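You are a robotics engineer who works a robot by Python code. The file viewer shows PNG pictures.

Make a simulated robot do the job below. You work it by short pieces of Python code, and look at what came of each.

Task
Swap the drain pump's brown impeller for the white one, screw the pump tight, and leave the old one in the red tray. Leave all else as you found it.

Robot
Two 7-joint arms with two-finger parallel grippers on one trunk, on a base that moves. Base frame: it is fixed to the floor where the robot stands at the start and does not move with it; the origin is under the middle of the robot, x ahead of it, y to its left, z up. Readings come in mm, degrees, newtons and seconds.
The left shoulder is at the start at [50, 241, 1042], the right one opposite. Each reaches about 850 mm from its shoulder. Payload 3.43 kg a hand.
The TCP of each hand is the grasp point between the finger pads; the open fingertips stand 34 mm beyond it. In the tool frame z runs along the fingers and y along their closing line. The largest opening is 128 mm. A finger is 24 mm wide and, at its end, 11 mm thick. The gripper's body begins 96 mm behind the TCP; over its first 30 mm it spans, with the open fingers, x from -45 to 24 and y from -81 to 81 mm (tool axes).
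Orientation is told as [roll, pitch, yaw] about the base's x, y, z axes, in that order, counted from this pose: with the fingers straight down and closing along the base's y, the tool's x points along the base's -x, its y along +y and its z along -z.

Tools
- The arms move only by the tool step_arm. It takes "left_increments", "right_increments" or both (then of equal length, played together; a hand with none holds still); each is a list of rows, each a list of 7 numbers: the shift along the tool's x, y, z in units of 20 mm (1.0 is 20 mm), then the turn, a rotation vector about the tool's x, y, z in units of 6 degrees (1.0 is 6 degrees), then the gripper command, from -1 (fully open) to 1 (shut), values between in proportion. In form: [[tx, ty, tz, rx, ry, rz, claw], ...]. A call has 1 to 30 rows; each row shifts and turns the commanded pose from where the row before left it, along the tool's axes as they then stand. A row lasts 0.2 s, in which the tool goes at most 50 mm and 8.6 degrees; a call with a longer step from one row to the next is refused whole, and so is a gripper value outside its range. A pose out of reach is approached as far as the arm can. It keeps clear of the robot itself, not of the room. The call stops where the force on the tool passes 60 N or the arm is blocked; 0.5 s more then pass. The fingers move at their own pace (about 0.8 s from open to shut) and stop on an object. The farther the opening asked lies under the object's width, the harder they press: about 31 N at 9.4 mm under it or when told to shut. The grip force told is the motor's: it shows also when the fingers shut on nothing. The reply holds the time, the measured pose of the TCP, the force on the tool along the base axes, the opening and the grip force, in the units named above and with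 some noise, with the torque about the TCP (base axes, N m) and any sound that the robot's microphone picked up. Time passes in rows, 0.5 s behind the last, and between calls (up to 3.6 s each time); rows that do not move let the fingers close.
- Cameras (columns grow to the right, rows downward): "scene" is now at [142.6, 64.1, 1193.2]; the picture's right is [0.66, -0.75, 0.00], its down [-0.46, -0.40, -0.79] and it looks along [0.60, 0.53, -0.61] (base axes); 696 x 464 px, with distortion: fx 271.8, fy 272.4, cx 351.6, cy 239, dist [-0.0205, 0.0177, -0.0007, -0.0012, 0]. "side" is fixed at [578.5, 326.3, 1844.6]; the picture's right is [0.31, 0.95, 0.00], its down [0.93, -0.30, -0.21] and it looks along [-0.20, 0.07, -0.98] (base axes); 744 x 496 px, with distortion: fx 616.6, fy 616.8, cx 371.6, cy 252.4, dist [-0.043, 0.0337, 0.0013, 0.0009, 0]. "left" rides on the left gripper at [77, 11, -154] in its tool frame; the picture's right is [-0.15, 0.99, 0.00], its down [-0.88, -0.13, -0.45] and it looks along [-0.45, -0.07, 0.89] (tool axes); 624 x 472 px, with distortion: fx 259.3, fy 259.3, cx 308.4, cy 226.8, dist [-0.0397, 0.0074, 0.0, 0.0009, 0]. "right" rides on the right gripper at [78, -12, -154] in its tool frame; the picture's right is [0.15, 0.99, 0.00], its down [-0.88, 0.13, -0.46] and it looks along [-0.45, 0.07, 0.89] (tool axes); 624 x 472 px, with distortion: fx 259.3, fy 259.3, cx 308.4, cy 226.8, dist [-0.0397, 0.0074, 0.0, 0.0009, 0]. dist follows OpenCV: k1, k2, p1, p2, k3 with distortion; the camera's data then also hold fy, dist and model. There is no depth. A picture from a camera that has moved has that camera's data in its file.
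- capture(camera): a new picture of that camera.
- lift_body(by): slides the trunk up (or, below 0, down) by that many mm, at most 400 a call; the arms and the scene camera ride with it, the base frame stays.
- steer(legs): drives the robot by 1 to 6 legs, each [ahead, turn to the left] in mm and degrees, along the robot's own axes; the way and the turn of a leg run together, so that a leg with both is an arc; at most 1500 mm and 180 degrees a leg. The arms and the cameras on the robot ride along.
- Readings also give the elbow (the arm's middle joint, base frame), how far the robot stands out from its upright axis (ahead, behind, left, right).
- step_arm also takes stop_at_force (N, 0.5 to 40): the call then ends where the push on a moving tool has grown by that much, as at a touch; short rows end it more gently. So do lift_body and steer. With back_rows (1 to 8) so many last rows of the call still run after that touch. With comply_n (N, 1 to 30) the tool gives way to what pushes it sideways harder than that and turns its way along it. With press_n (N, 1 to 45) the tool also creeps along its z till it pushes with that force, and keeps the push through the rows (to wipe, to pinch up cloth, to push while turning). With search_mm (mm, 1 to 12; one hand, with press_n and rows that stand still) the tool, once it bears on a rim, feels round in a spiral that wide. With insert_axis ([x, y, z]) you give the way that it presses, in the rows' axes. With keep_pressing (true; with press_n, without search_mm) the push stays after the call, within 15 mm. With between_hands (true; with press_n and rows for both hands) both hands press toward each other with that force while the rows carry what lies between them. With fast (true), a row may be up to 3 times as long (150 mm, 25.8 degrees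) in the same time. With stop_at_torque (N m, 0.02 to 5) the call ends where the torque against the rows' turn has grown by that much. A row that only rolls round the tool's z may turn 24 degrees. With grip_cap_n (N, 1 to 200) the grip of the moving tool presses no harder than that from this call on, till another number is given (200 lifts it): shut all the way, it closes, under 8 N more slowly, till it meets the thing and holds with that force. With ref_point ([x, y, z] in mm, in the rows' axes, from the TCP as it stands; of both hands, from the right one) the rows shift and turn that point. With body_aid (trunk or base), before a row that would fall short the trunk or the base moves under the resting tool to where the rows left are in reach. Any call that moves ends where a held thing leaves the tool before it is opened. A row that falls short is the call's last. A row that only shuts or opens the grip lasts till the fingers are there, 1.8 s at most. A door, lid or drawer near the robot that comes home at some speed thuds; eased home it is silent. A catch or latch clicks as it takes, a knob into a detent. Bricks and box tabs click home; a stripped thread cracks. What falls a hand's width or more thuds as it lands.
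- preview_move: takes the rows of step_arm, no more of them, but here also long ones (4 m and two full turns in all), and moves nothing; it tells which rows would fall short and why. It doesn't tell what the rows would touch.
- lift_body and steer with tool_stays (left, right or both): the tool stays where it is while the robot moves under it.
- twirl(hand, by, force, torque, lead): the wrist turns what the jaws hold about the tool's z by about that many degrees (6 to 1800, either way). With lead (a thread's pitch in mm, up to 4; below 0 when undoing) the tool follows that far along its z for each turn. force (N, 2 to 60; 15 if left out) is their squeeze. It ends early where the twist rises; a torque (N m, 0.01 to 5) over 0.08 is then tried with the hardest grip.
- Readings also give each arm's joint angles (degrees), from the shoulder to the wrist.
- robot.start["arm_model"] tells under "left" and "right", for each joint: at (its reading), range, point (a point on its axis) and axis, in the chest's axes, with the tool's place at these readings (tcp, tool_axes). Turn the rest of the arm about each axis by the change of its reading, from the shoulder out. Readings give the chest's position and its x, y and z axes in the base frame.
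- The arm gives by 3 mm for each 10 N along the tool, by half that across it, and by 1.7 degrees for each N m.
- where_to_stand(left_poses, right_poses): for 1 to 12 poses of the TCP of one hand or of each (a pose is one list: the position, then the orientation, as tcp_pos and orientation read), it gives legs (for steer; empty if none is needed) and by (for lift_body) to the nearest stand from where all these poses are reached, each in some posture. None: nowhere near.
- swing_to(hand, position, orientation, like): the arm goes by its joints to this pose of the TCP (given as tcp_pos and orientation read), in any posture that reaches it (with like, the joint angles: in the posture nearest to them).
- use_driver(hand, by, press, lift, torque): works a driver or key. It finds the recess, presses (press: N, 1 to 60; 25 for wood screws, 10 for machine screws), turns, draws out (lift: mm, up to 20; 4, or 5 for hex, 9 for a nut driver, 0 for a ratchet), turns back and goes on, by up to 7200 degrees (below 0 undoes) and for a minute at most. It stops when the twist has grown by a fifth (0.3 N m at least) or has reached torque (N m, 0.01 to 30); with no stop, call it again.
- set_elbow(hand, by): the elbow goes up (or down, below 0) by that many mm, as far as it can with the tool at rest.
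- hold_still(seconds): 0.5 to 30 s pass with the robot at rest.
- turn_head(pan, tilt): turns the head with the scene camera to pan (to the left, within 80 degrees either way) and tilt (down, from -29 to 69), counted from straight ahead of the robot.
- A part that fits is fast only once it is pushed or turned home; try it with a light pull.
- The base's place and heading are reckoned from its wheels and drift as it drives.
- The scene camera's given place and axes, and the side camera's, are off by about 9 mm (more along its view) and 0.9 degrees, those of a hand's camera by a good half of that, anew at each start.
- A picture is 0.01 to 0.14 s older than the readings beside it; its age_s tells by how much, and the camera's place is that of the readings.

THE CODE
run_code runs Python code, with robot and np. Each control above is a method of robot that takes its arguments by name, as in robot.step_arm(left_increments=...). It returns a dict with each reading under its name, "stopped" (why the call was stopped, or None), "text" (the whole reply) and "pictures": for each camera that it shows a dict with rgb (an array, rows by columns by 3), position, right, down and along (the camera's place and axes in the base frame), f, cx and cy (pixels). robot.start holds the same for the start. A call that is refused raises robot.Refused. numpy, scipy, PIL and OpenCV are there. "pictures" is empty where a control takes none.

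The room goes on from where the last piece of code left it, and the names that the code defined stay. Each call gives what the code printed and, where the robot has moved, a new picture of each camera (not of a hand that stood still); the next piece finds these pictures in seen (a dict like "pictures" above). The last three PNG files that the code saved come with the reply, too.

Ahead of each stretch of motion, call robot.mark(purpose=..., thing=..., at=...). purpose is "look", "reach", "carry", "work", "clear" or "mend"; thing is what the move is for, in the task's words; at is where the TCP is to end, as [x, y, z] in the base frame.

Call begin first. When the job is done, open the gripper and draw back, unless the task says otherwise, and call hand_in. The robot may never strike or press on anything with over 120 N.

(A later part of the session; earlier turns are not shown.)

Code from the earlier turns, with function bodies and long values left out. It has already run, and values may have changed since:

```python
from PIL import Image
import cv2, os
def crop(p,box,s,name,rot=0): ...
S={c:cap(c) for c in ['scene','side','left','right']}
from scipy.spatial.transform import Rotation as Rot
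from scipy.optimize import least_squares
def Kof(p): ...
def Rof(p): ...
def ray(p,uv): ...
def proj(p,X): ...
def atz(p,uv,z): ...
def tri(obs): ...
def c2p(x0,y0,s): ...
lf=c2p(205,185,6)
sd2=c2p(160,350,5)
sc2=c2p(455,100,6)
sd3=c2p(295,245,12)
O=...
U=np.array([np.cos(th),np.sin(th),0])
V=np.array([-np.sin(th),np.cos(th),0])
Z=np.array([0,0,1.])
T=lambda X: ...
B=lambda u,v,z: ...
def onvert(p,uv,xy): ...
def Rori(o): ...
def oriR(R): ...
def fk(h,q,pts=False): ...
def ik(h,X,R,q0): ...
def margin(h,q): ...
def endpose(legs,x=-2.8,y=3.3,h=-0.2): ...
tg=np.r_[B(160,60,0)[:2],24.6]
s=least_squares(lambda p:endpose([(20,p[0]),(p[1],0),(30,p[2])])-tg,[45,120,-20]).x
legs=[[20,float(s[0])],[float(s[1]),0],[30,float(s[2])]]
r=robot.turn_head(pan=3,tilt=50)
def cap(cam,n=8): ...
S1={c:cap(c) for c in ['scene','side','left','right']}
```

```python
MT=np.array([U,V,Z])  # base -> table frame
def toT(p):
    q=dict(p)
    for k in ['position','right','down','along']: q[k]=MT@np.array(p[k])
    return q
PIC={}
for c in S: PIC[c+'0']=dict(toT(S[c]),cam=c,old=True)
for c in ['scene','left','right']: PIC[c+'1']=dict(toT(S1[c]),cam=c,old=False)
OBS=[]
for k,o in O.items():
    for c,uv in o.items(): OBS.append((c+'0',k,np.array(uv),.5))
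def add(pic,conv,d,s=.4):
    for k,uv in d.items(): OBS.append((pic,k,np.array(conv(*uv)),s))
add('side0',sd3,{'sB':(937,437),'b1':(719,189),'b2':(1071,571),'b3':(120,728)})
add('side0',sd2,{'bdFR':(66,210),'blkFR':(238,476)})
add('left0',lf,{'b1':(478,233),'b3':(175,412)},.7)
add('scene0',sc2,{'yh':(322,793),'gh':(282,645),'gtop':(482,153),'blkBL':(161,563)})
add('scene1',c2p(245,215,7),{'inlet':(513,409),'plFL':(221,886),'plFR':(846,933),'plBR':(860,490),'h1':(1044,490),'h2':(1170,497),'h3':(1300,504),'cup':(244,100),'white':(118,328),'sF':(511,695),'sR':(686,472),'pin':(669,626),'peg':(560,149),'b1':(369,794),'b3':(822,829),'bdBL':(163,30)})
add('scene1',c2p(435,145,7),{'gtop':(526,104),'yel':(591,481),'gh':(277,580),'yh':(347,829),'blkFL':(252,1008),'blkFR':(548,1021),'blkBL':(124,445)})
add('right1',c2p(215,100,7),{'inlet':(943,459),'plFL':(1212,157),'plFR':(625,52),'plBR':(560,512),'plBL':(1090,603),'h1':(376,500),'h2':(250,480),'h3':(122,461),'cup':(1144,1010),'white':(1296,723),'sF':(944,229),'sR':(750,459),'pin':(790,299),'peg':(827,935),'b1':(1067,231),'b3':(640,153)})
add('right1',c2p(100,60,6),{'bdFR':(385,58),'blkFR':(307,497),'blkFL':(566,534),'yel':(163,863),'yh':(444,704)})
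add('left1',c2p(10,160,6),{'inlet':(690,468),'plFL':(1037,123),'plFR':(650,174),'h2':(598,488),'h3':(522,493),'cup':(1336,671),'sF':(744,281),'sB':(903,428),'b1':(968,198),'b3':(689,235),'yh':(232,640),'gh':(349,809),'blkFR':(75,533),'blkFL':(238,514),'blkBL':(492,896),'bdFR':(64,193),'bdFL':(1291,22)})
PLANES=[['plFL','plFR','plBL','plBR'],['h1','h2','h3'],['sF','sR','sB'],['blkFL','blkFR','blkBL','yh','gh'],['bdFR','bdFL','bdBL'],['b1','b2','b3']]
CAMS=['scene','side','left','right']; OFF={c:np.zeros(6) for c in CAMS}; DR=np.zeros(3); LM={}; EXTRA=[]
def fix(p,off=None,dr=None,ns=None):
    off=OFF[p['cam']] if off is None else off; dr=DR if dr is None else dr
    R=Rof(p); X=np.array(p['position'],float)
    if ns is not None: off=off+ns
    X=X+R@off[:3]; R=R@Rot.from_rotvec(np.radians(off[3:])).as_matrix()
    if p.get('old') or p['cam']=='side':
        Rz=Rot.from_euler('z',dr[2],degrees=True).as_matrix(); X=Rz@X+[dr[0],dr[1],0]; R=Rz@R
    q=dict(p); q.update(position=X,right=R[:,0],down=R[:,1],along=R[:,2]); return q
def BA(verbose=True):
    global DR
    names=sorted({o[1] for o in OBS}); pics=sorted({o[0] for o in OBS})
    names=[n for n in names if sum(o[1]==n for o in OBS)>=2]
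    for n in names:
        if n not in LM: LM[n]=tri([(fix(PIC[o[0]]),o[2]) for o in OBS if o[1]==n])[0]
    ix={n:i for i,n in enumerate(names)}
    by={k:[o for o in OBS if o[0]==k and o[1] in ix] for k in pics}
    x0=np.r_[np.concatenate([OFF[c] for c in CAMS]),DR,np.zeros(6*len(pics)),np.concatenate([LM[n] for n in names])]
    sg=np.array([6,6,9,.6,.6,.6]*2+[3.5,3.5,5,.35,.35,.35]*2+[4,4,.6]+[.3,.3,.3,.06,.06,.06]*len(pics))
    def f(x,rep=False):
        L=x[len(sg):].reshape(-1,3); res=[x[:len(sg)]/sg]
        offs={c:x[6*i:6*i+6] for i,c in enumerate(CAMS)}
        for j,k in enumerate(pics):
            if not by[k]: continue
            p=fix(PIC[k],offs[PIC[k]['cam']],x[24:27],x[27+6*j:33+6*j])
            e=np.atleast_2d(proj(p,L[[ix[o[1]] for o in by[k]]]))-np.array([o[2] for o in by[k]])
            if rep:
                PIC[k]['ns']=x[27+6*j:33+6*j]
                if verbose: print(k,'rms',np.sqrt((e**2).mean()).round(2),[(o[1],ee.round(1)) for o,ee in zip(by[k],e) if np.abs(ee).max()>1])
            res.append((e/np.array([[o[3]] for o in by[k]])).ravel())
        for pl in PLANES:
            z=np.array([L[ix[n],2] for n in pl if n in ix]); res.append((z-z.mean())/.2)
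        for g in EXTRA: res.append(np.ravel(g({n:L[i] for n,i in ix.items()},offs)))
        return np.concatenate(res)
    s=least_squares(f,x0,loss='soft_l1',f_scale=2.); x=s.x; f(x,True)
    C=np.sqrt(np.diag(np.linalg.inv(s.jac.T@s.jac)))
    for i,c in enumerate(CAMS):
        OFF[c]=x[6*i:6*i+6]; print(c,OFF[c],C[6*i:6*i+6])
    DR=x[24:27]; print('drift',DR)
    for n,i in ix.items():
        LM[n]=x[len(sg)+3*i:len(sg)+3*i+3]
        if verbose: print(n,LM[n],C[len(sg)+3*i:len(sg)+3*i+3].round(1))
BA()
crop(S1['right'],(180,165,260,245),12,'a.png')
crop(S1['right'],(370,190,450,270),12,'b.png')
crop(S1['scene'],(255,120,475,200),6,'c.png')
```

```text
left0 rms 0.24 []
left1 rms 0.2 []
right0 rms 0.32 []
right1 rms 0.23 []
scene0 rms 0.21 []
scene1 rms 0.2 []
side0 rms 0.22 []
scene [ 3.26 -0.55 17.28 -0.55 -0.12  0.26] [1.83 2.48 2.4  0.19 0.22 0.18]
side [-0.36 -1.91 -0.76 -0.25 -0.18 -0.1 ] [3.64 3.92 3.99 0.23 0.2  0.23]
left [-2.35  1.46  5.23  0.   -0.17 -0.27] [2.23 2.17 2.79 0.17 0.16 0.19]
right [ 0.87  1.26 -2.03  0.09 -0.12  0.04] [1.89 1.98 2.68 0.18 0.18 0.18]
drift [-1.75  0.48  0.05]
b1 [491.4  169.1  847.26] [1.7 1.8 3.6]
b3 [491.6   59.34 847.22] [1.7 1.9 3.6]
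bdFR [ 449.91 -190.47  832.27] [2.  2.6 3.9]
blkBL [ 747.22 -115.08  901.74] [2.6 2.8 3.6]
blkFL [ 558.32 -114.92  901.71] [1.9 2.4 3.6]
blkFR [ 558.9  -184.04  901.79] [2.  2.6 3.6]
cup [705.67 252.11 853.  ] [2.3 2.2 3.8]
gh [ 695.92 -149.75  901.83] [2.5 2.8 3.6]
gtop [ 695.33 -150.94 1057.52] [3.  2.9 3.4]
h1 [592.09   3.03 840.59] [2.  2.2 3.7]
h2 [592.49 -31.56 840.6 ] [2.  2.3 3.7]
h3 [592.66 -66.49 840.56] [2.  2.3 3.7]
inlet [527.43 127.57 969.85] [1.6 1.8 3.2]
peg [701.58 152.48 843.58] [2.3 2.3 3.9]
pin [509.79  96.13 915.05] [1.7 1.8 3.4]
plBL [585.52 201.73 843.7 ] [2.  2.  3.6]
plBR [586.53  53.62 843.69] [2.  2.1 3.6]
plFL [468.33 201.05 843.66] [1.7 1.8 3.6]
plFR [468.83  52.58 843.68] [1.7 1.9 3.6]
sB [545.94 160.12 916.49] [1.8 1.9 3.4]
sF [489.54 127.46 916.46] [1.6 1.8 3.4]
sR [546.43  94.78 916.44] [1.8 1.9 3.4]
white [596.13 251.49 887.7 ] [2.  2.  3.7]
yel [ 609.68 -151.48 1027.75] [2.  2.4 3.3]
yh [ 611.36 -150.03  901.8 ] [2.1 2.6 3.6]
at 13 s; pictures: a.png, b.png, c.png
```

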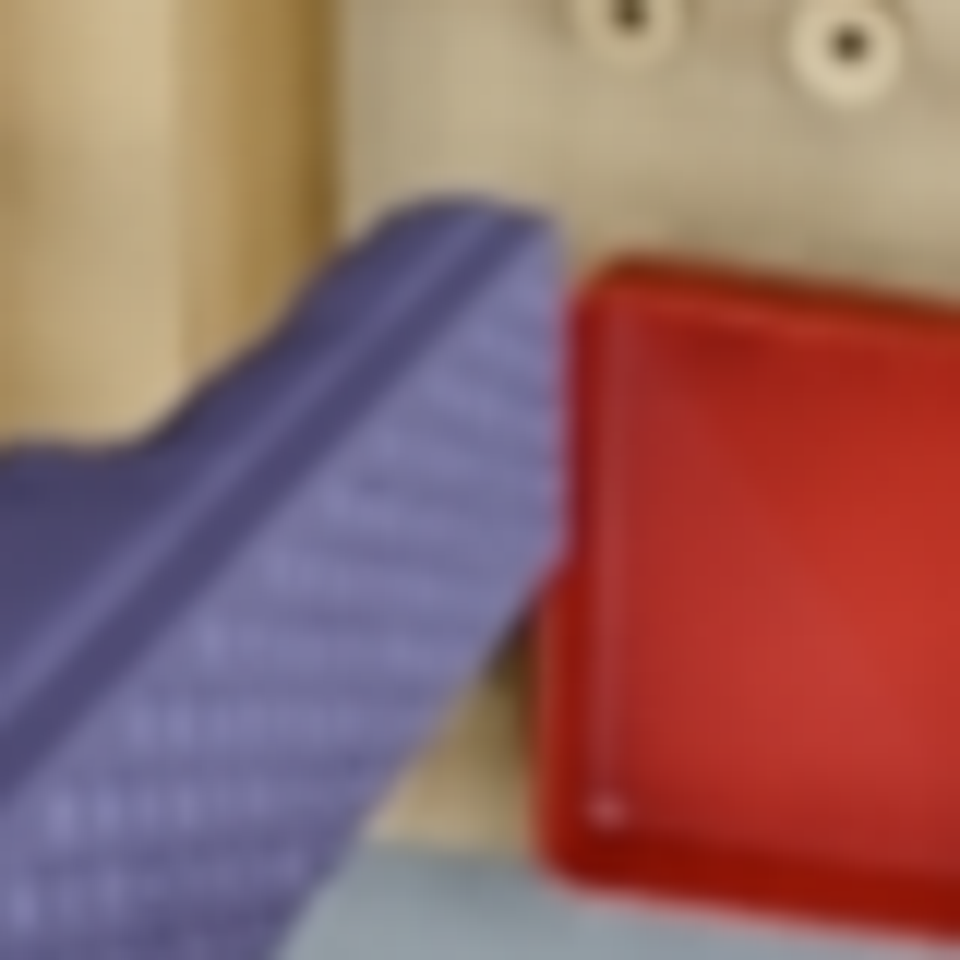

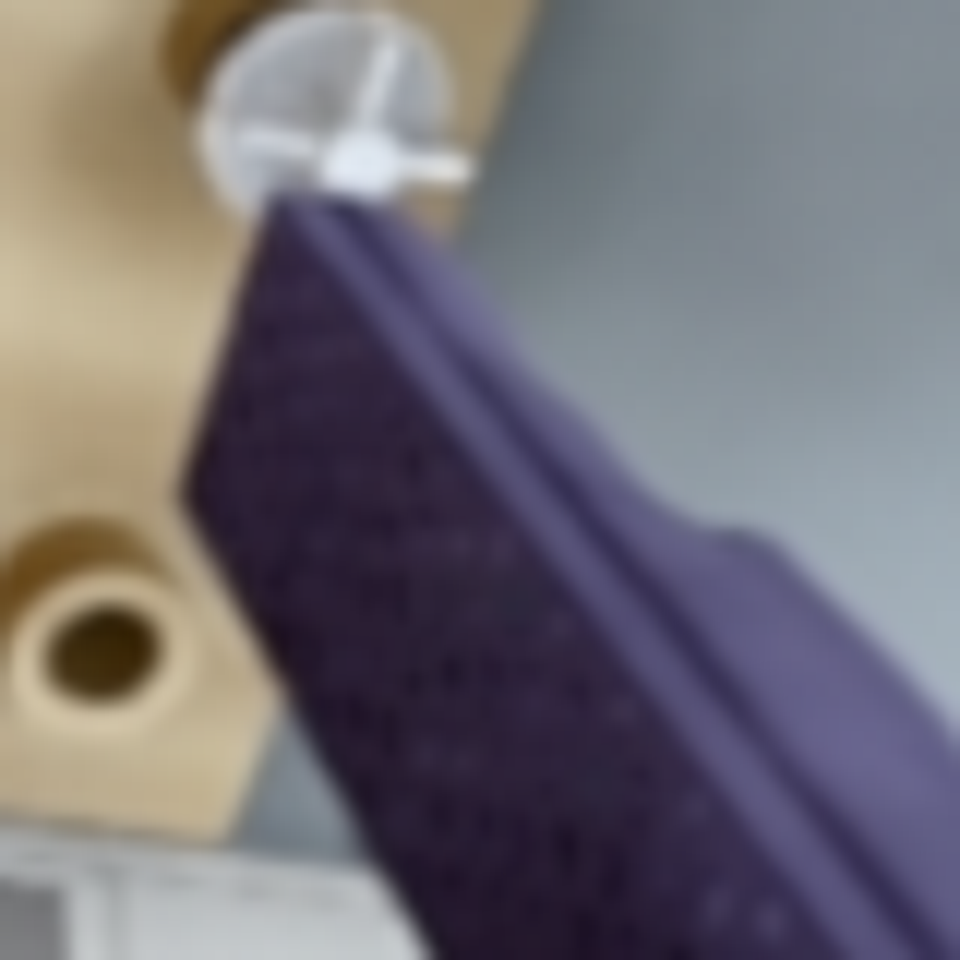

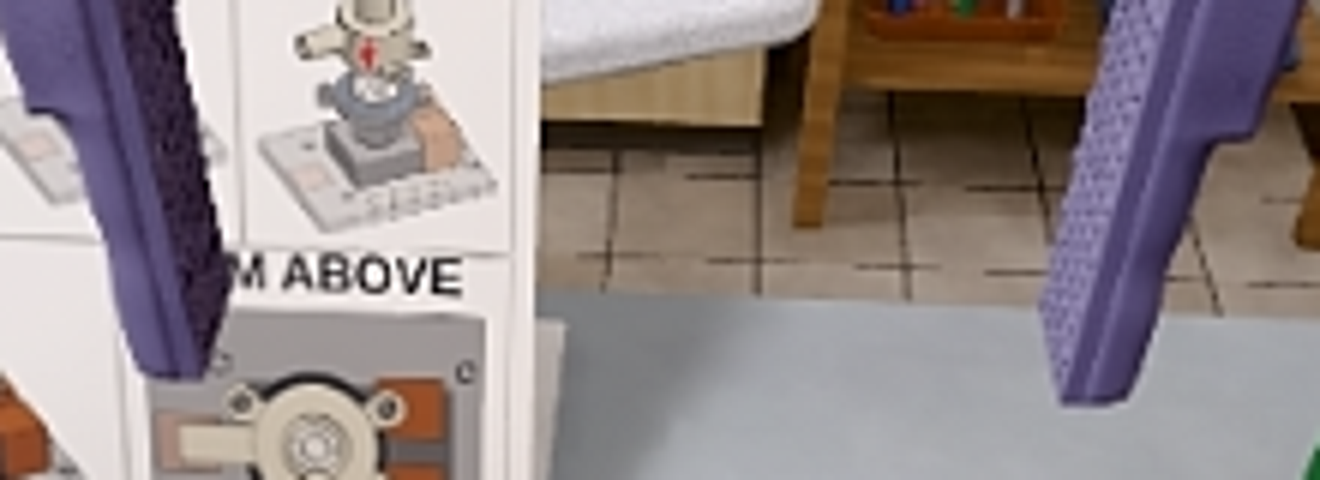

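```python
last=r
def pose(r,h): return MT@np.array(r[h+'_tcp_pos']),MT@Rori(r[h+'_orientation'])
Xr,Rr=pose(last,'right'); Xl,Rl=pose(last,'left')
FC=[]
a=c2p(180,165,12); b=c2p(370,190,12); c_=c2p(255,120,6)
FC+=[('right1',Xr,Rr,(1,-1),a(556,214)),('right1',Xr,Rr,(-1,-1),a(572,552)),('right1',Xr,Rr,(1,1),b(277,192)),('right1',Xr,Rr,(-1,1),b(178,497))]
FC+=[('scene1',Xr,Rr,(1,1),c_(205,381)),('scene1',Xr,Rr,(-1,1),c_(233,292)),('scene1',Xr,Rr,(1,-1),c_(1060,406)),('scene1',Xr,Rr,(-1,-1),c_(1037,310))]
for k,X,R,sg_,uv in FC:
    p=fix(PIC[k]); o,d=ray(p,uv); o=R.T@(o-X); d=R.T@d
    print(k,sg_,proj(p,X+R@np.array([12*sg_[0],64*sg_[1],34]))-uv,o+d*(34-o[2])/d[2])
for i in range(4):
    k,X,R,s_,uv=FC[i]; m=[f for f in FC[4:] if f[3]==s_][0]
    Y,e=tri([(fix(PIC[k]),np.array(uv)),(fix(PIC['scene1']),np.array(m[4]))]); print(s_,R.T@(Y-X),e)
for h,X,R in(('right',Xr,Rr),('left',Xl,Rl)):
    p=PIC[h+'1']; print(R.T@(p['position']-X)); p=PIC[h+'0']; X0,R0_=pose(robot.start,h); print(R0_.T@(p['position']-X0))
crop(S1['left'],(185,185,265,265),12,'a.png')
crop(S1['left'],(375,160,455,240),12,'b.png')
```

```text
right1 (1, -1) [ 1.76 -1.62] [ 10.53 -65.33  34.  ]
right1 (-1, -1) [ 0.26 -0.87] [-12.79 -64.2   34.  ]
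right1 (1, 1) [-0.63 -1.92] [10.49 64.97 34.  ]
right1 (-1, 1) [-0.73 -0.62] [-12.48  64.76  34.  ]
scene1 (1, 1) [0.26 0.37] [11.49 64.34 34.  ]
scene1 (-1, 1) [ 0.47 -0.73] [-10.82  64.24  34.  ]
scene1 (1, -1) [-0.56  0.34] [ 11.51 -64.56  34.  ]
scene1 (-1, -1) [-0.17 -0.09] [-11.86 -64.14  34.  ]
(1, -1) [ 10.14 -65.31  35.07] [array([0.4, 0.1]), array([ 0.4, -0. ])]
(-1, -1) [-13.3  -64.52  35.05] [array([-0., -0.]), array([-0.,  0.])]
(1, 1) [10.17 65.06 34.98] [array([-0.4, -0.1]), array([-0.3, -0.1])]
(-1, 1) [-13.27  65.21  35.72] [array([-0.3, -0.1]), array([-0.2, -0.1])]
[  78.16  -12.39 -152.66]
[  78.37  -12.27 -152.34]
[  76.87   12.07 -153.09]
[  77.4   12.2 -154.4]
at 13 s; pictures: a.png, b.png
```

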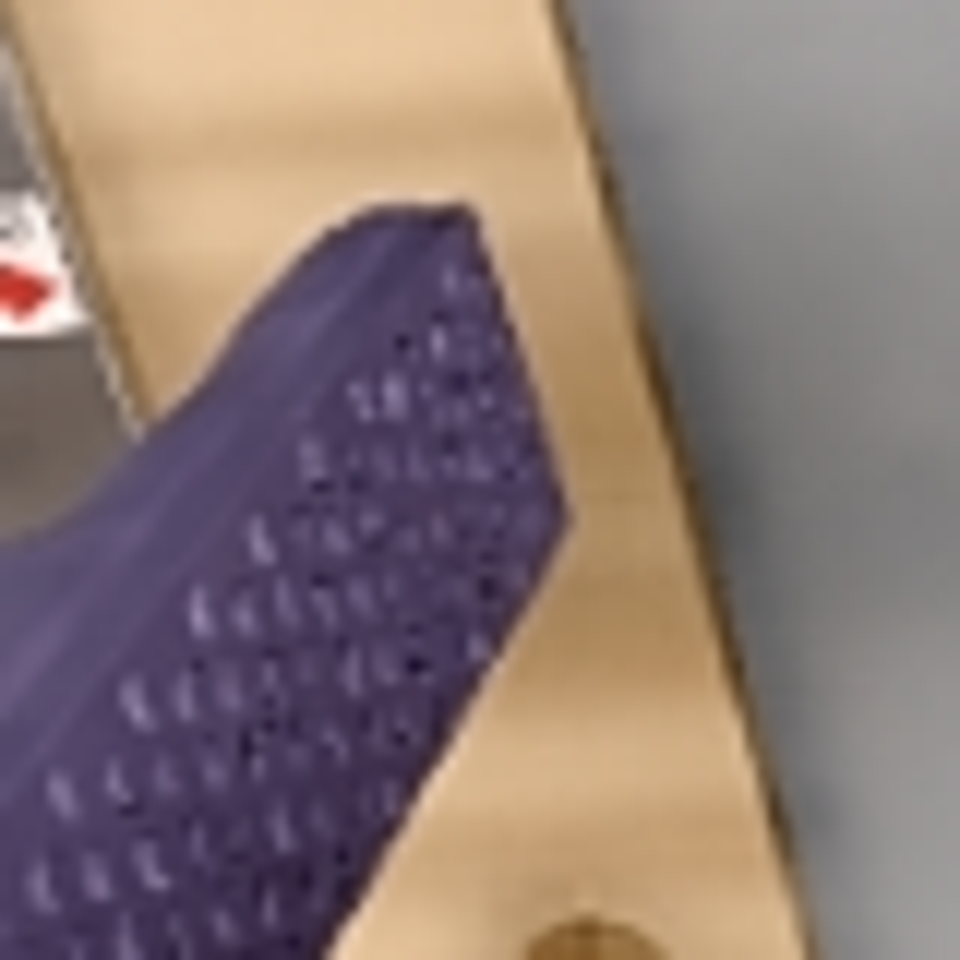

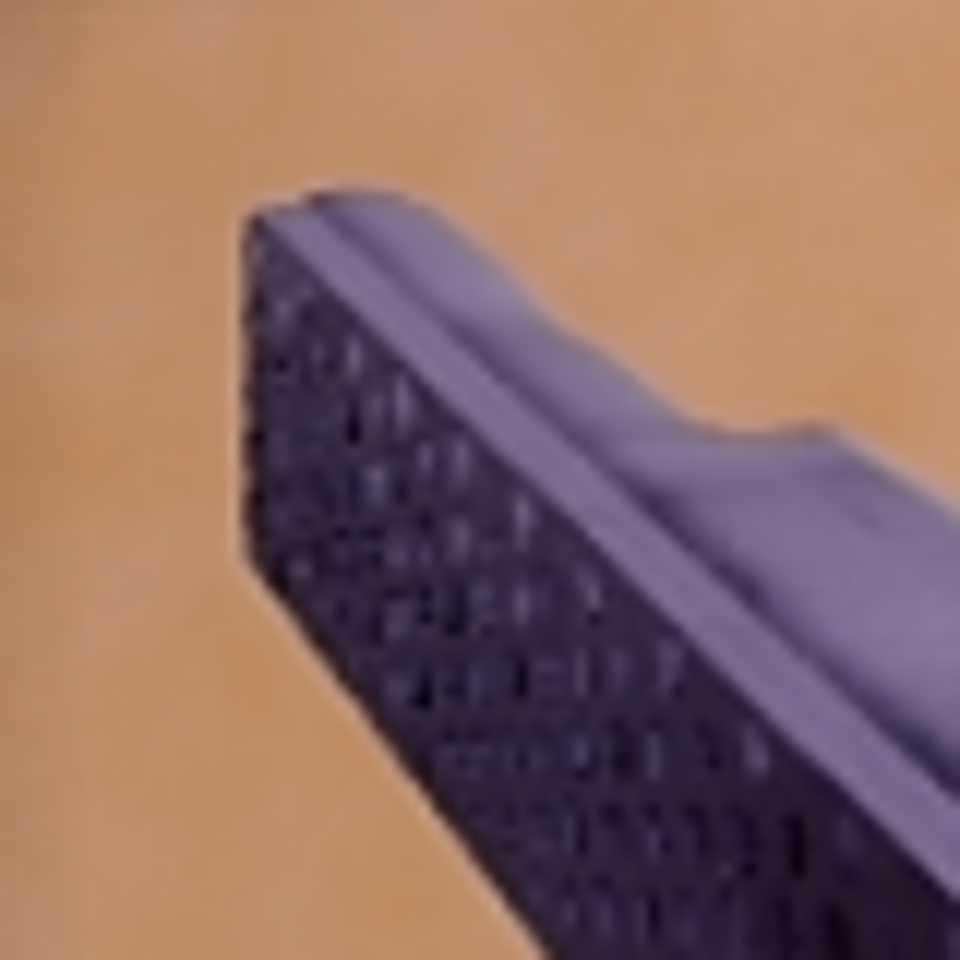

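```python
a=c2p(185,185,12); b=c2p(375,160,12)
FC+=[('left1',Xl,Rl,(1,-1),a(474,201)),('left1',Xl,Rl,(-1,-1),a(574,522)),('left1',Xl,Rl,(1,1),b(241,214)),('left1',Xl,Rl,(-1,1),b(243,552))]
MNT={'right':np.array([78.2,-12.2,-153.6]),'left':np.array([77.1,11.4,-153.8])}
Xr2=PIC['right1']['position']-Rr@MNT['right']; Xl2=PIC['left1']['position']-Rl@MNT['left']
FC=[(k,(Xr2 if X is Xr else Xl2),R,s_,uv) for k,X,R,s_,uv in FC]
def gfing(L,offs):
    return [(proj(fix(PIC[k],offs[PIC[k]['cam']]),X+R@np.array([11.5*s_[0],64.2*s_[1],34]))-uv)/.6 for k,X,R,s_,uv in FC]
EXTRA[:]=[gfing]
BA(); print(np.array(gfing(LM,OFF))*.6)
p=fix(PIC['scene1']); cc=c2p(435,145,7); zt=LM['gtop'][2]
for uv in [(407,57),(582,60),(640,172),(447,165)]: print('top corner',atz(p,cc(*uv),zt-2))
def atu(p,uv,u,ax=0):
    o,d=ray(p,uv); return o+d*(u-o[ax])/d[ax]
for uv in [(436,272),(555,277),(436,480),(331,474),(290,500),(440,507)]: print('pad',atu(p,cc(*uv),LM['gtop'][0]-18))
print('bar',tri([(p,np.array(cc(252,484))),(fix(PIC['left1']),np.array(c2p(10,160,6)(311,874))),(fix(PIC['scene0']),np.array(c2p(485,115,10)(130,742)))]))
```

```text
left0 rms 0.26 []
left1 rms 0.21 []
right0 rms 0.33 []
right1 rms 0.24 []
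scene0 rms 0.2 []
scene1 rms 0.2 []
side0 rms 0.22 []
scene [ 3.25 -0.44 18.31 -0.65 -0.1   0.41] [0.88 0.86 0.7  0.17 0.17 0.11]
side [-0.47 -0.95 -0.63 -0.27 -0.09  0.06] [3.11 3.61 2.01 0.23 0.19 0.17]
left [-0.66  2.51  5.83  0.12 -0.19 -0.11] [0.52 0.6  0.63 0.15 0.12 0.1 ]
right [ 0.89 -0.24 -0.52  0.04 -0.16  0.19] [0.63 0.65 0.62 0.17 0.15 0.1 ]
drift [-2.88  0.31  0.07]
b1 [491.71 169.66 844.64] [0.9 0.8 1.2]
b3 [491.61  59.63 844.6 ] [0.9 0.8 1.2]
bdFR [ 449.2  -190.42  829.71] [1.1 1.5 2. ]
blkBL [ 747.14 -115.66  899.1 ] [1.7 1.4 1.3]
blkFL [ 558.04 -115.25  899.09] [1.  1.1 1.3]
blkFR [ 558.39 -184.44  899.16] [1.  1.3 1.3]
cup [706.74 252.46 850.48] [1.3 0.9 1.4]
gh [ 695.71 -150.33  899.19] [1.5 1.4 1.3]
gtop [ 695.39 -151.74 1055.12] [2.5 1.6 1.5]
h1 [592.19   2.94 837.82] [1.1 1.  1.4]
h2 [592.49 -31.72 837.82] [1.1 1.  1.3]
h3 [592.56 -66.72 837.78] [1.1 1.1 1.4]
inlet [527.71 127.79 967.78] [0.7 0.6 0.8]
peg [702.28 152.44 841.16] [1.3 1.  1.7]
pin [509.91  96.38 912.73] [0.9 0.7 1.1]
plBL [586.2  202.15 841.05] [1.1 0.9 1.1]
plBR [586.73  53.68 841.04] [1.1 0.9 1.1]
plFL [468.66 201.8  841.01] [0.9 0.8 1.1]
plFR [468.77  52.88 841.02] [0.9 0.8 1.1]
sB [546.35 160.51 914.18] [1.  0.8 0.9]
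sF [489.73 127.84 914.16] [0.8 0.7 0.9]
sR [546.61  94.94 914.14] [0.9 0.7 0.9]
white [596.93 252.   885.32] [1.1 0.8 1.4]
yel [ 609.2  -151.92 1025.61] [1.  1.1 1.1]
yh [ 611.08 -150.52  899.17] [1.2 1.2 1.3]
[[ 0.98  0.23]
 [-0.39 -0.2 ]
 [-0.43 -0.48]
 [-0.16 -0.25]
 [ 0.06  0.15]
 [ 0.02 -0.36]
 [-0.28 -0.24]
 [ 0.19 -0.03]
 [-0.05  0.12]
 [-0.03  0.01]
 [ 0.21 -0.36]
 [ 0.09  0.52]]
top corner [ 715.49 -131.5  1053.12]
top corner [ 716.96 -170.66 1053.12]
top corner [ 675.54 -169.95 1053.12]
top corner [ 675.25 -129.73 1053.12]
pad [ 677.39 -139.9  1023.25]
pad [ 677.39 -166.17 1023.3 ]
pad [ 677.39 -165.61  958.88]
pad [ 677.39 -139.51  959.21]
pad [ 677.39 -132.7   949.4 ]
pad [ 677.39 -170.36  949.51]
bar (array([ 694.7 , -130.8 ,  938.01]), [array([ 0.3, -0.2]), array([ 0.2, -0.3]), array([-0.1, -0.1])])
at 13 s; pictures: none, as the robot has not moved
```

```python
from scipy.spatial.transform import Slerp
GR={'left':-1.,'right':-1.}
def gcmd(w): return float(np.clip(1-2*w/128,-1,1))
def toB(X): return [float(x) for x in MT.T@np.array(X,float)]
def mark(p,t,X): robot.mark(purpose=p,thing=t,at=toB(X))
def show(r,hs=('left','right')):
    print('t',r['clock'],'stopped:',r['stopped'])
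    for h in hs:
        X,R=pose(r,h); print(h,X.round(1),oriR(R).round(1),'F',(MT@np.array(r[h+'_force'])).round(1),'M',(MT@np.array(r[h+'_ft_torque'])).round(2),'w',r[h+'_grip_width'],r[h+'_finger_force'],'q',np.round(r[h+'_joint angles']))
    known=set(robot.start.keys())
    for k in r:
        if k not in known: print('  ',k,':',r[k])
def dense(X0,R0_,wps,blend):
    P=[np.array(X0,float)]+[np.array(w[0],float) for w in wps]; Rs=[R0_]
    for w in wps: Rs.append(Rs[-1] if w[1] is None else w[1])
    L=[max(np.linalg.norm(P[i+1]-P[i]),5.5*np.degrees(Rot.from_matrix(Rs[i].T@Rs[i+1]).magnitude()),1e-3) for i in range(len(wps))]
    s=np.r_[0,np.cumsum(L)]; sl=Slerp(s,Rot.from_matrix(Rs)); P=np.array(P)
    lin=lambda t:np.array([np.interp(t,s,P[:,k]) for k in range(3)])
    def at(t):
        t=min(max(t,0),s[-1]); X=lin(t)
        for i in range(1,len(s)-1):
            b=min(blend,L[i-1]/2,L[i]/2)
            if b>0 and abs(t-s[i])<b:
                a=(t-s[i]+b)/(2*b); X=(1-a)**2*lin(s[i]-b)+2*a*(1-a)*P[i]+a*a*lin(s[i]+b)
        return X,sl(t).as_matrix()
    return at,s[-1]
def mkrows(h,wps,step=35,grip=None,blend=30,n=None,start=None,ease=True):
    X,R=pose(last,h) if start is None else start
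    at,Ltot=dense(X,R,wps,blend)
    if n is None: n=max(1,int(np.ceil(Ltot/step))+(2 if ease and Ltot>step else 0))
    w=np.ones(n)
    if ease and n>=4: w[[0,-1]]=.35; w[[1,-2]]=.75
    ts=np.cumsum(w)/w.sum()*Ltot
    g=GR[h] if grip is None else grip; rows=[]
    for t in ts:
        X1,R1=at(t); rows.append([float(x) for x in np.r_[R.T@(X1-X)/20,np.degrees(Rot.from_matrix(R.T@R1).as_rotvec())/6,g]]); X,R=X1,R1
    return rows
def run(rows,quiet=False,**kw):
    global last
    r=robot.step_arm(**{h+'_increments':v for h,v in rows.items()},**kw); last=r
    for h,v in rows.items(): GR[h]=v[-1][6]
    if not quiet: show(r,list(rows))
    return r
def go(h,wps,step=35,grip=None,blend=30,n=None,ease=True,quiet=False,**kw):
    return run({h:mkrows(h,wps,step,grip,blend,n,None,ease)},quiet,**kw)
def prev(h,wps,**k): print(robot.preview_move(**{h+'_increments':mkrows(h,wps,**k)})['text'])
def still(h,g,n=1): return [[0,0,0,0,0,0,g]]*n
RD=Rori((0,0,-90))
wp=[((695.5,-151.2,1108),RD)]
prev('right',wp)
mark('reach','electric screwdriver',(695.5,-151.2,995))
go('right',wp,grip=gcmd(66))
```

```text
every row is in reach
t 16.4 stopped: None
right [ 697.1 -152.3 1109.6] [ -0.1   0.  -90.1] F [ 0.3 -0.9  0.6] M [-0.01  0.   -0.02] w 65.8 0.0 q [ 116.   33. -102.   74.  -70.   98.  -49.]
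   right joints allow a turn about the tool's z of : [230.0, -120.0]
   stops so far : 1
at 16 s; pictures: scene, right, side
```

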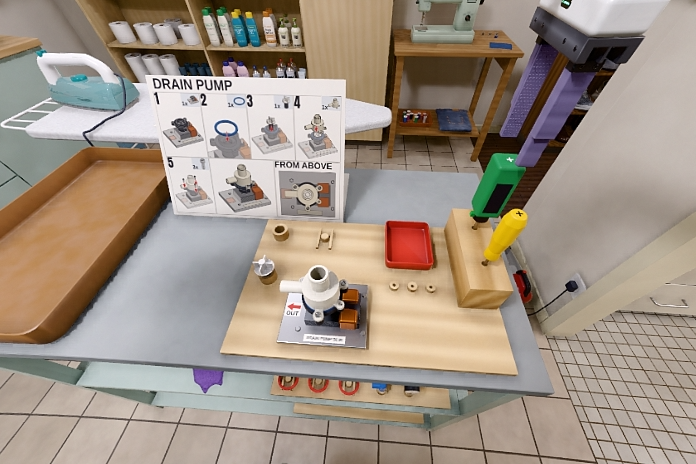

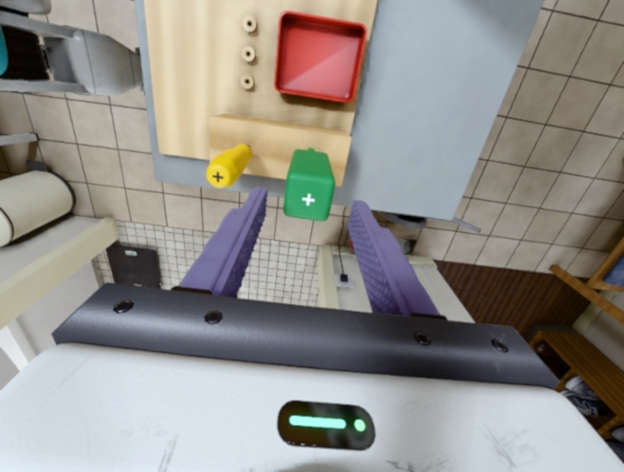

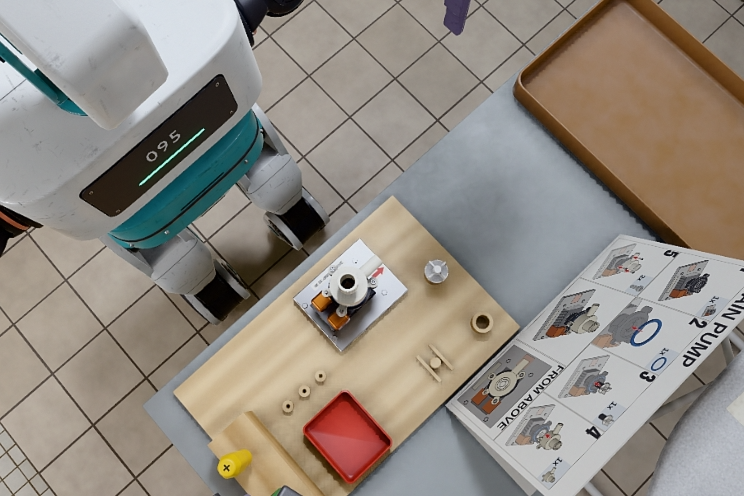

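```python
def snap(cam,name=None,n=6):
    p=dict(toT(cap(cam,n)),cam=cam,old=False)
    if name: PIC[name]=p
    return p
RCM={h:R.T@Rof(PIC[h+'1']) for h,R in (('right',Rr),('left',Rl))}
def tcp_from(p):
    h=p['cam']; R=Rof(p)@RCM[h].T; return p['position']-R@MNT[h],R
def view(p,ctr,hw,s,name,pts={},gain=1):
    if len(ctr)==3: ctr=proj(fix(p),ctr)
    hw=(hw,hw) if np.isscalar(hw) else hw
    x0,y0=int(ctr[0]-hw[0]),int(ctr[1]-hw[1])
    im=Image.fromarray(p['rgb']).crop((x0,y0,x0+2*hw[0],y0+2*hw[1])); im=np.array(im.resize((im.width*s,im.height*s),Image.BICUBIC))
    if gain!=1: im=(255*(im/255.)**(1/gain)).astype(np.uint8)
    for k,X in pts.items():
        for uv in np.atleast_2d(proj(fix(p),X)):
            c=(int(round((uv[0]-x0+.5)*s)),int(round((uv[1]-y0+.5)*s))); cv2.circle(im,c,2,(255,0,255),-1)
    Image.fromarray(im).save(name); print(name,'c2p',(x0,y0,s)); return c2p(x0,y0,s)
p=snap('right','right2'); X,R=tcp_from(p); print(X,oriR(R))
for q in (seen['right'],last['pictures'].get('right')):
    if q: X,R=tcp_from(dict(toT(q),cam='right')); print(X,oriR(R))
va=view(p,(275,120),(80,115),6,'a.png',{k:LM[k] for k in ['h1','h2','h3','yel','gtop','blkFL','blkBL','blkFR']})
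print(last['text'])
```

```text
[ 698.26 -153.66 1108.24] [ -0.11   0.1  -89.93]
[ 698.26 -153.66 1108.24] [ -0.11   0.1  -89.93]
a.png c2p (195, 5, 6)
clock: 16.4
left_tcp_pos: [178.8, 609.1, 1220.9]
left_orientation: [0.0, -0.2, 26.2]
left_force: [0.0, 0.1, 0.4]
left_ft_torque: [0.04, -0.02, 0.0]
left_grip_width: 128.0
left_finger_force: 0.0
left_joint angles: [23.2, 124.5, 6.8, 107.5, 132.2, -107.6, 19.1]
left_elbow: [-100.5, 560.1, 1356.5]
right_tcp_pos: [697.2, 151.7, 1109.6]
right_orientation: [-0.1, 0.0, -65.5]
right_force: [0.6, -0.7, 0.6]
right_ft_torque: [-0.01, 0.0, -0.02]
right_grip_width: 65.8
right_finger_force: 0.0
right_joint angles: [115.9, 33.4, -102.4, 73.8, -69.9, 98.2, -48.9]
right_elbow: [557.3, -107.6, 1292.8]
right joints allow a turn about the tool's z of: [230.0, -120.0]
trunk travel left (down, up): [-353.0, 48.0]
robot x, y, heading: [119.1, 116.7, 26.2]
stands out: [600.0, 280.0, 566.0, 464.0]
chest position: [119.3, 117.2, 1181.4]
chest axes: [[0.8978, 0.4404, -0.0002], [-0.4404, 0.8978, 0.0], [0.0002, 0.0, 1.0]]
head pan, tilt: [2.9, 50.1]
stops so far: 1
at 16 s; pictures: a.png
```

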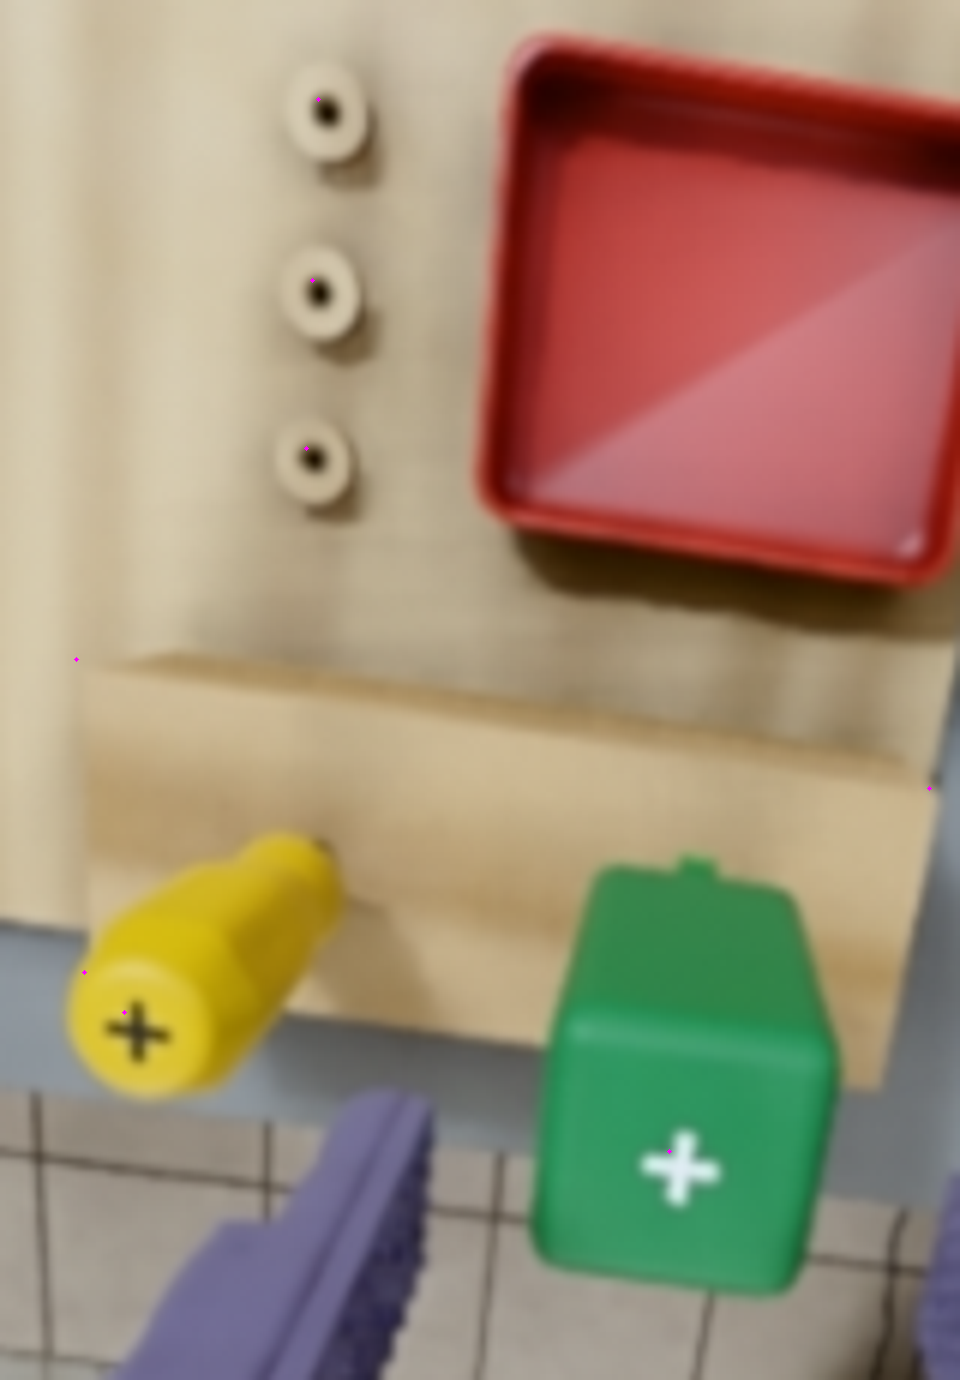

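```python
add('right2',va,{'h1':(326,111),'h2':(319,292),'h3':(313,458),'yel':(138,1031),'gtop':(681,1168),'blkBL':(940,800)})
def intool(p,uv,zworld):
    X,R=tcp_from(p); Y=atz(fix(p),uv,zworld); return R.T@(Y-X)
print('gtop in tool',intool(p,va(681,1168),1055))
def pnp(p,obs,rot=False):
    # shift of the camera in the table frame that fits the landmarks
    def mk(x):
        q=fix(p); R=Rot.from_rotvec(np.radians(x[3:])).as_matrix()@Rof(q)
        q.update(position=q['position']+x[:3],right=R[:,0],down=R[:,1],along=R[:,2]); return q
    f=lambda x:np.r_[np.concatenate([(proj(mk(x),LM[k])-uv)/.3 for k,uv in obs.items()]),x[:3]/2,x[3:]/(.3 if rot else .02)]
    s=least_squares(f,np.zeros(6)); return s.x,np.sqrt(np.mean(s.fun[:-6]**2))*.3,mk(s.x)
ob={o[1]:o[2] for o in OBS if o[0]=='right2'}
print(pnp(p,ob)[:2],pnp(p,ob,True)[:2])
BA(); print(np.array(gfing(LM,OFF))*.6); print(PIC['right2']['ns'])
print('gtop in tool',intool(p,va(681,1168),1055))
for uv in [(530,1230),(556,1030),(841,1060),(803,1275),(560,1270),(770,1297)]: print(intool(p,va(*uv),1052))
ps=snap('scene','scene2'); X,R=tcp_from(p)
vb=view(ps,(535,120),(50,60),10,'b.png',{'f':[X+R@np.array([11.5*a,33*b,34]) for a in(1,-1) for b in (1,-1)]})
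```

```text
gtop in tool [-0.47 -0.74 53.24]
(array([-2.2 ,  2.12, -0.89, -0.  , -0.  , -0.  ]), np.float64(0.24138742252860468)) (array([-1.7 ,  2.31, -0.91, -0.06,  0.07, -0.16]), np.float64(0.21051648917480012))
left0 rms 0.27 []
left1 rms 0.21 []
right0 rms 0.34 []
right1 rms 0.25 []
right2 rms 0.13 []
scene0 rms 0.23 []
scene1 rms 0.21 []
side0 rms 0.21 []
scene [ 2.6  -0.25 18.04 -0.63  0.06  0.41] [0.74 0.73 0.65 0.13 0.13 0.1 ]
side [ 0.53 -0.02 -3.71 -0.26 -0.13  0.05] [2.87 3.2  1.61 0.2  0.18 0.16]
left [-0.55  2.34  5.81  0.07 -0.21 -0.12] [0.48 0.55 0.63 0.13 0.11 0.1 ]
right [ 1.42 -0.5  -0.94 -0.03 -0.33  0.19] [0.53 0.45 0.58 0.1  0.11 0.08]
drift [-2.96  0.14  0.03]
b1 [492.35 168.87 843.75] [0.7 0.6 1.1]
b3 [492.18  58.55 843.71] [0.6 0.6 1.1]
bdFR [ 449.51 -192.63  828.4 ] [0.7 1.1 1.9]
blkBL [ 749.36 -117.96  898.03] [0.8 0.7 1.2]
blkFL [ 558.82 -117.07  898.04] [0.6 0.7 1.2]
blkFR [ 559.13 -186.68  898.1 ] [0.6 0.8 1.2]
cup [708.26 251.69 849.23] [0.9 0.7 1.2]
gh [ 697.23 -152.68  898.13] [1.1 0.9 1.2]
gtop [ 697.11 -153.85 1054.76] [0.5 0.6 1. ]
h1 [593.08   1.56 836.85] [0.6 0.6 1.1]
h2 [593.33 -33.33 836.85] [0.6 0.6 1.1]
h3 [593.4  -68.31 836.82] [0.6 0.6 1.1]
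inlet [528.25 127.08 967.26] [0.5 0.5 0.7]
peg [703.7  151.45 840.02] [1.  0.8 1.4]
pin [510.47  95.56 912.07] [0.7 0.6 1. ]
plBL [587.14 201.38 840.13] [0.8 0.8 0.9]
plBR [587.62  52.47 840.11] [0.7 0.7 0.9]
plFL [469.28 201.05 840.08] [0.7 0.7 0.9]
plFR [469.26  51.9  840.11] [0.6 0.6 0.9]
sB [547.13 159.72 913.51] [0.7 0.7 0.8]
sF [490.24 127.08 913.5 ] [0.6 0.5 0.7]
sR [547.29  94.08 913.47] [0.6 0.5 0.8]
white [597.95 251.37 884.37] [0.9 0.7 1.3]
yel [ 610.52 -154.26 1024.75] [0.5 0.5 0.8]
yh [ 612.13 -152.65  898.12] [0.8 0.7 1.2]
[[ 1.3   0.39]
 [-0.04 -0.13]
 [-0.4  -0.43]
 [-0.1  -0.24]
 [ 0.07  0.07]
 [-0.01 -0.41]
 [-0.45 -0.25]
 [-0.02 -0.  ]
 [-0.1   0.11]
 [-0.08 -0.01]
 [ 0.16 -0.35]
 [ 0.04  0.53]]
[-0.07 -0.18 -0.03  0.03 -0.01  0.01]
gtop in tool [-0.45 -0.89 53.24]
[-14.4  -21.4   56.25]
[ 16.14 -20.75  56.31]
[17.51 19.12 56.23]
[-15.86  19.64  56.17]
[-20.23 -16.34  56.23]
[-20.16  15.38  56.17]
b.png c2p (485, 60, 10)
at 16 s; pictures: b.png
```

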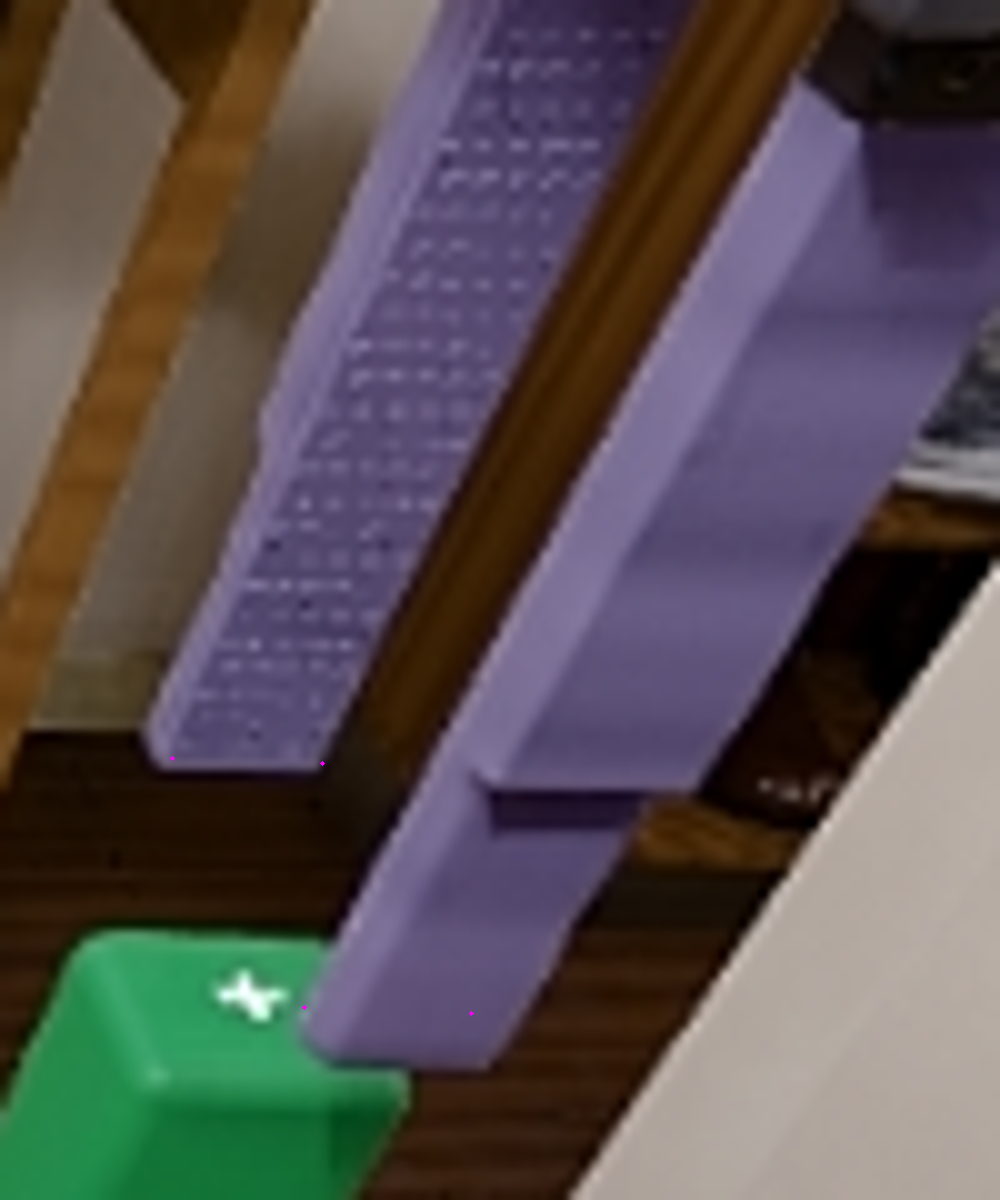

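```python
def rel(h,d): return pose(last,h)[0]+np.array(d,float)
rows=mkrows('right',[(rel('right',(-0.8,0,-112)),RD)],step=28)
run({'right':rows})
r=run({'right':still('right',1.,1)})
p=snap('right','right3'); X,R=tcp_from(p); print(X,oriR(R)); GRASP=(pose(last,'right'),X,R)
```

```text
t 18.2 stopped: None
right [ 695.6 -152.3  996.1] [  0.    0.  -89.9] F [-0.5  0.9  0.4] M [ 0.04 -0.02 -0.01] w 65.8 0.0 q [ 106.   37. -105.   82.  -77.   86.  -46.]
   right joints allow a turn about the tool's z of : [230.0, -120.0]
   stops so far : 1
t 19.4 stopped: None
right [ 696.1 -151.6  997.8] [  0.1   0.  -90. ] F [ 0.1 -0.8 -0.8] M [-0.06 -0.04  0.01] w 42.0 31.0 q [ 106.   37. -105.   82.  -77.   86.  -46.]
   left_mean force : [0.13, -0.23, -0.03]
   right_mean force : [-0.04, 0.05, 0.11]
   right joints allow a turn about the tool's z of : [230.0, -120.0]
   stops so far : 1
[ 695.89 -152.68  996.69] [  0.12   0.1  -89.86]
at 19 s; pictures: scene, right, side
```

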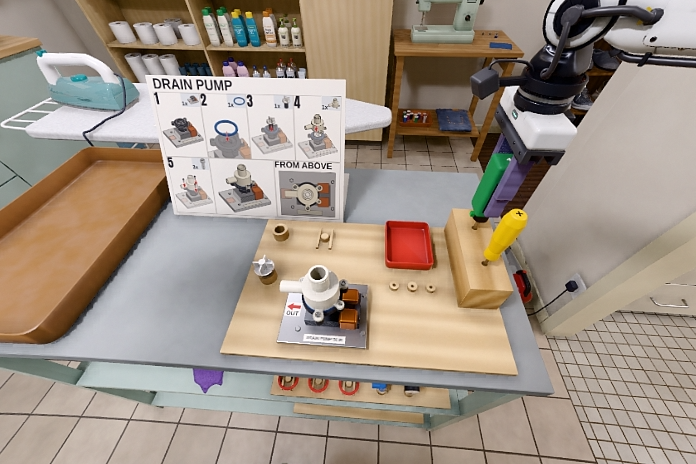

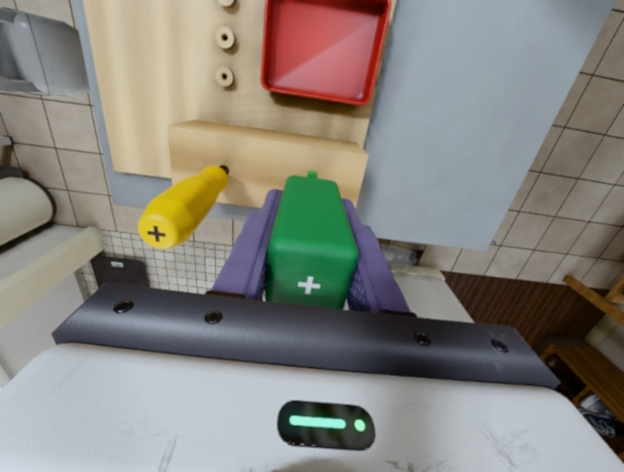

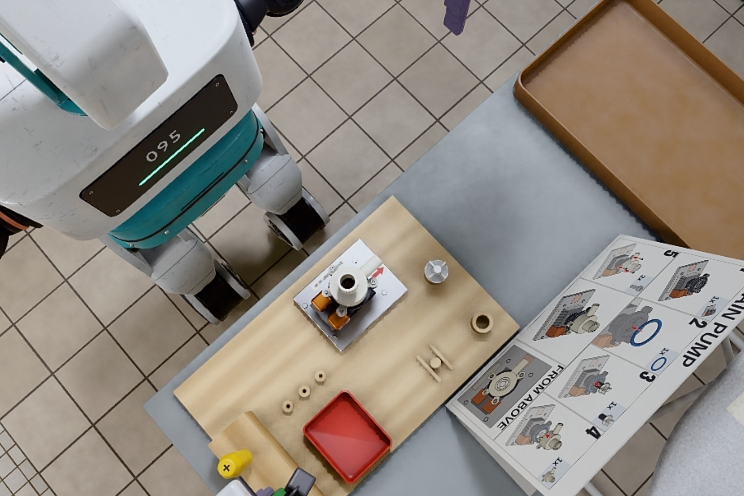

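```python
print(PIC['scene1']['position'],PIC['scene2']['position'])
def Rside(pitch,az=-90):
    a=np.radians(az);b=np.radians(pitch); hz=np.array([np.cos(a),np.sin(a),0])
    z=hz*np.cos(b)-Z*np.sin(b); x=hz*np.sin(b)+Z*np.cos(b); return np.array([x,np.cross(z,x),z]).T
def chest(): return MT@np.array(last['chest position']),MT@np.array(last['chest axes']).T
def ikT(h,X,R,q0):
    c,Rc=chest(); return ik(h,Rc.T@(np.array(X)-c),Rc.T@R,np.array(q0,float))
def fkT(h,q):
    c,Rc=chest(); X,R,P=fk(h,q,True); return c+Rc@X,Rc@R,[c+Rc@p for p in P]
q0=np.array(last['left_joint angles'])
for seed in ([60,30,-40,100,-30,70,0],[60,30,-40,100,140,-70,150]):
  for X,R in [((555,200,1130),Rside(22)),((560,70,1090),Rside(22)),((545,270,1000),Rside(25)),((528,127,960),Rside(90))]:
    q,e=ikT('left',X,R,seed); print(q.round(),round(e,1),fkT('left',q)[2][3])
prev('left',[((555,200,1130),Rside(22))])
q1,e=ikT('left',(555,200,1130),Rside(22),[70,40,-60,100,-30,70,0])
for t in np.linspace(0,1,9):
    X,R,P=fkT('left',q0+(q1-q0)*t); print(X.round(),R[:,2],P[3].round(),P[5].round())
```

```text
[ 311.78   64.57 1312.8 ] [ 311.96   64.49 1312.6 ]
[ 50.  61. -33. 112. -49.  70. -50.] 0.0 [ 326.8   568.92 1092.66]
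[ 54.  43. -46. 115. -70.  57. -36.] 0.0 [ 393.95  507.15 1055.26]
[ 31.  71. -35. 106. -44.  69. -77.] 0.0 [ 264.01  590.9  1095.14]
[101.  25. -99. 113. -82.  82.  -5.] 0.0 [ 481.34  421.63 1233.62]
[ 46.  57. -26. 112. 127. -73. 133.] 0.0 [ 332.55  558.4  1072.09]
[ 66.  49. -61. 115. 119. -48. 139.] 0.0 [ 395.    528.21 1102.  ]
[ 18.  59. -13. 106. 124. -79. 112.] 0.0 [ 263.36  564.25 1031.87]
[  67.   20.  -62.  113.   76. -115.  172.] 2.4 [ 474.52  396.92 1072.09]
every row is in reach
[ 415.  481. 1220.] [-0.  0. -1.] [ 142.  552. 1352.] [ 415.  481. 1456.]
[ 519.  545. 1211.] [ 0.42  0.13 -0.9 ] [ 145.  573. 1316.] [ 420.  515. 1423.]
[ 607.  592. 1240.] [ 0.75  0.23 -0.62] [ 154.  590. 1280.] [ 430.  538. 1386.]
[ 669.  598. 1290.] [ 0.95  0.21 -0.24] [ 169.  602. 1244.] [ 446.  547. 1348.]
[ 701.  548. 1338.] [0.99 0.01 0.11] [ 191.  608. 1211.] [ 467.  544. 1312.]
[ 700.  450. 1356.] [ 0.89 -0.33  0.32] [ 218.  609. 1182.] [ 490.  528. 1280.]
[ 665.  334. 1325.] [ 0.64 -0.71  0.3 ] [ 249.  605. 1157.] [ 514.  501. 1253.]
[ 609.  240. 1242.] [ 0.31 -0.95  0.04] [ 283.  596. 1139.] [ 537.  464. 1233.]
[ 555.  200. 1130.] [ 0.   -0.93 -0.37] [ 319.  581. 1126.] [ 555.  419. 1218.]
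at 19 s; pictures: scene, side
```

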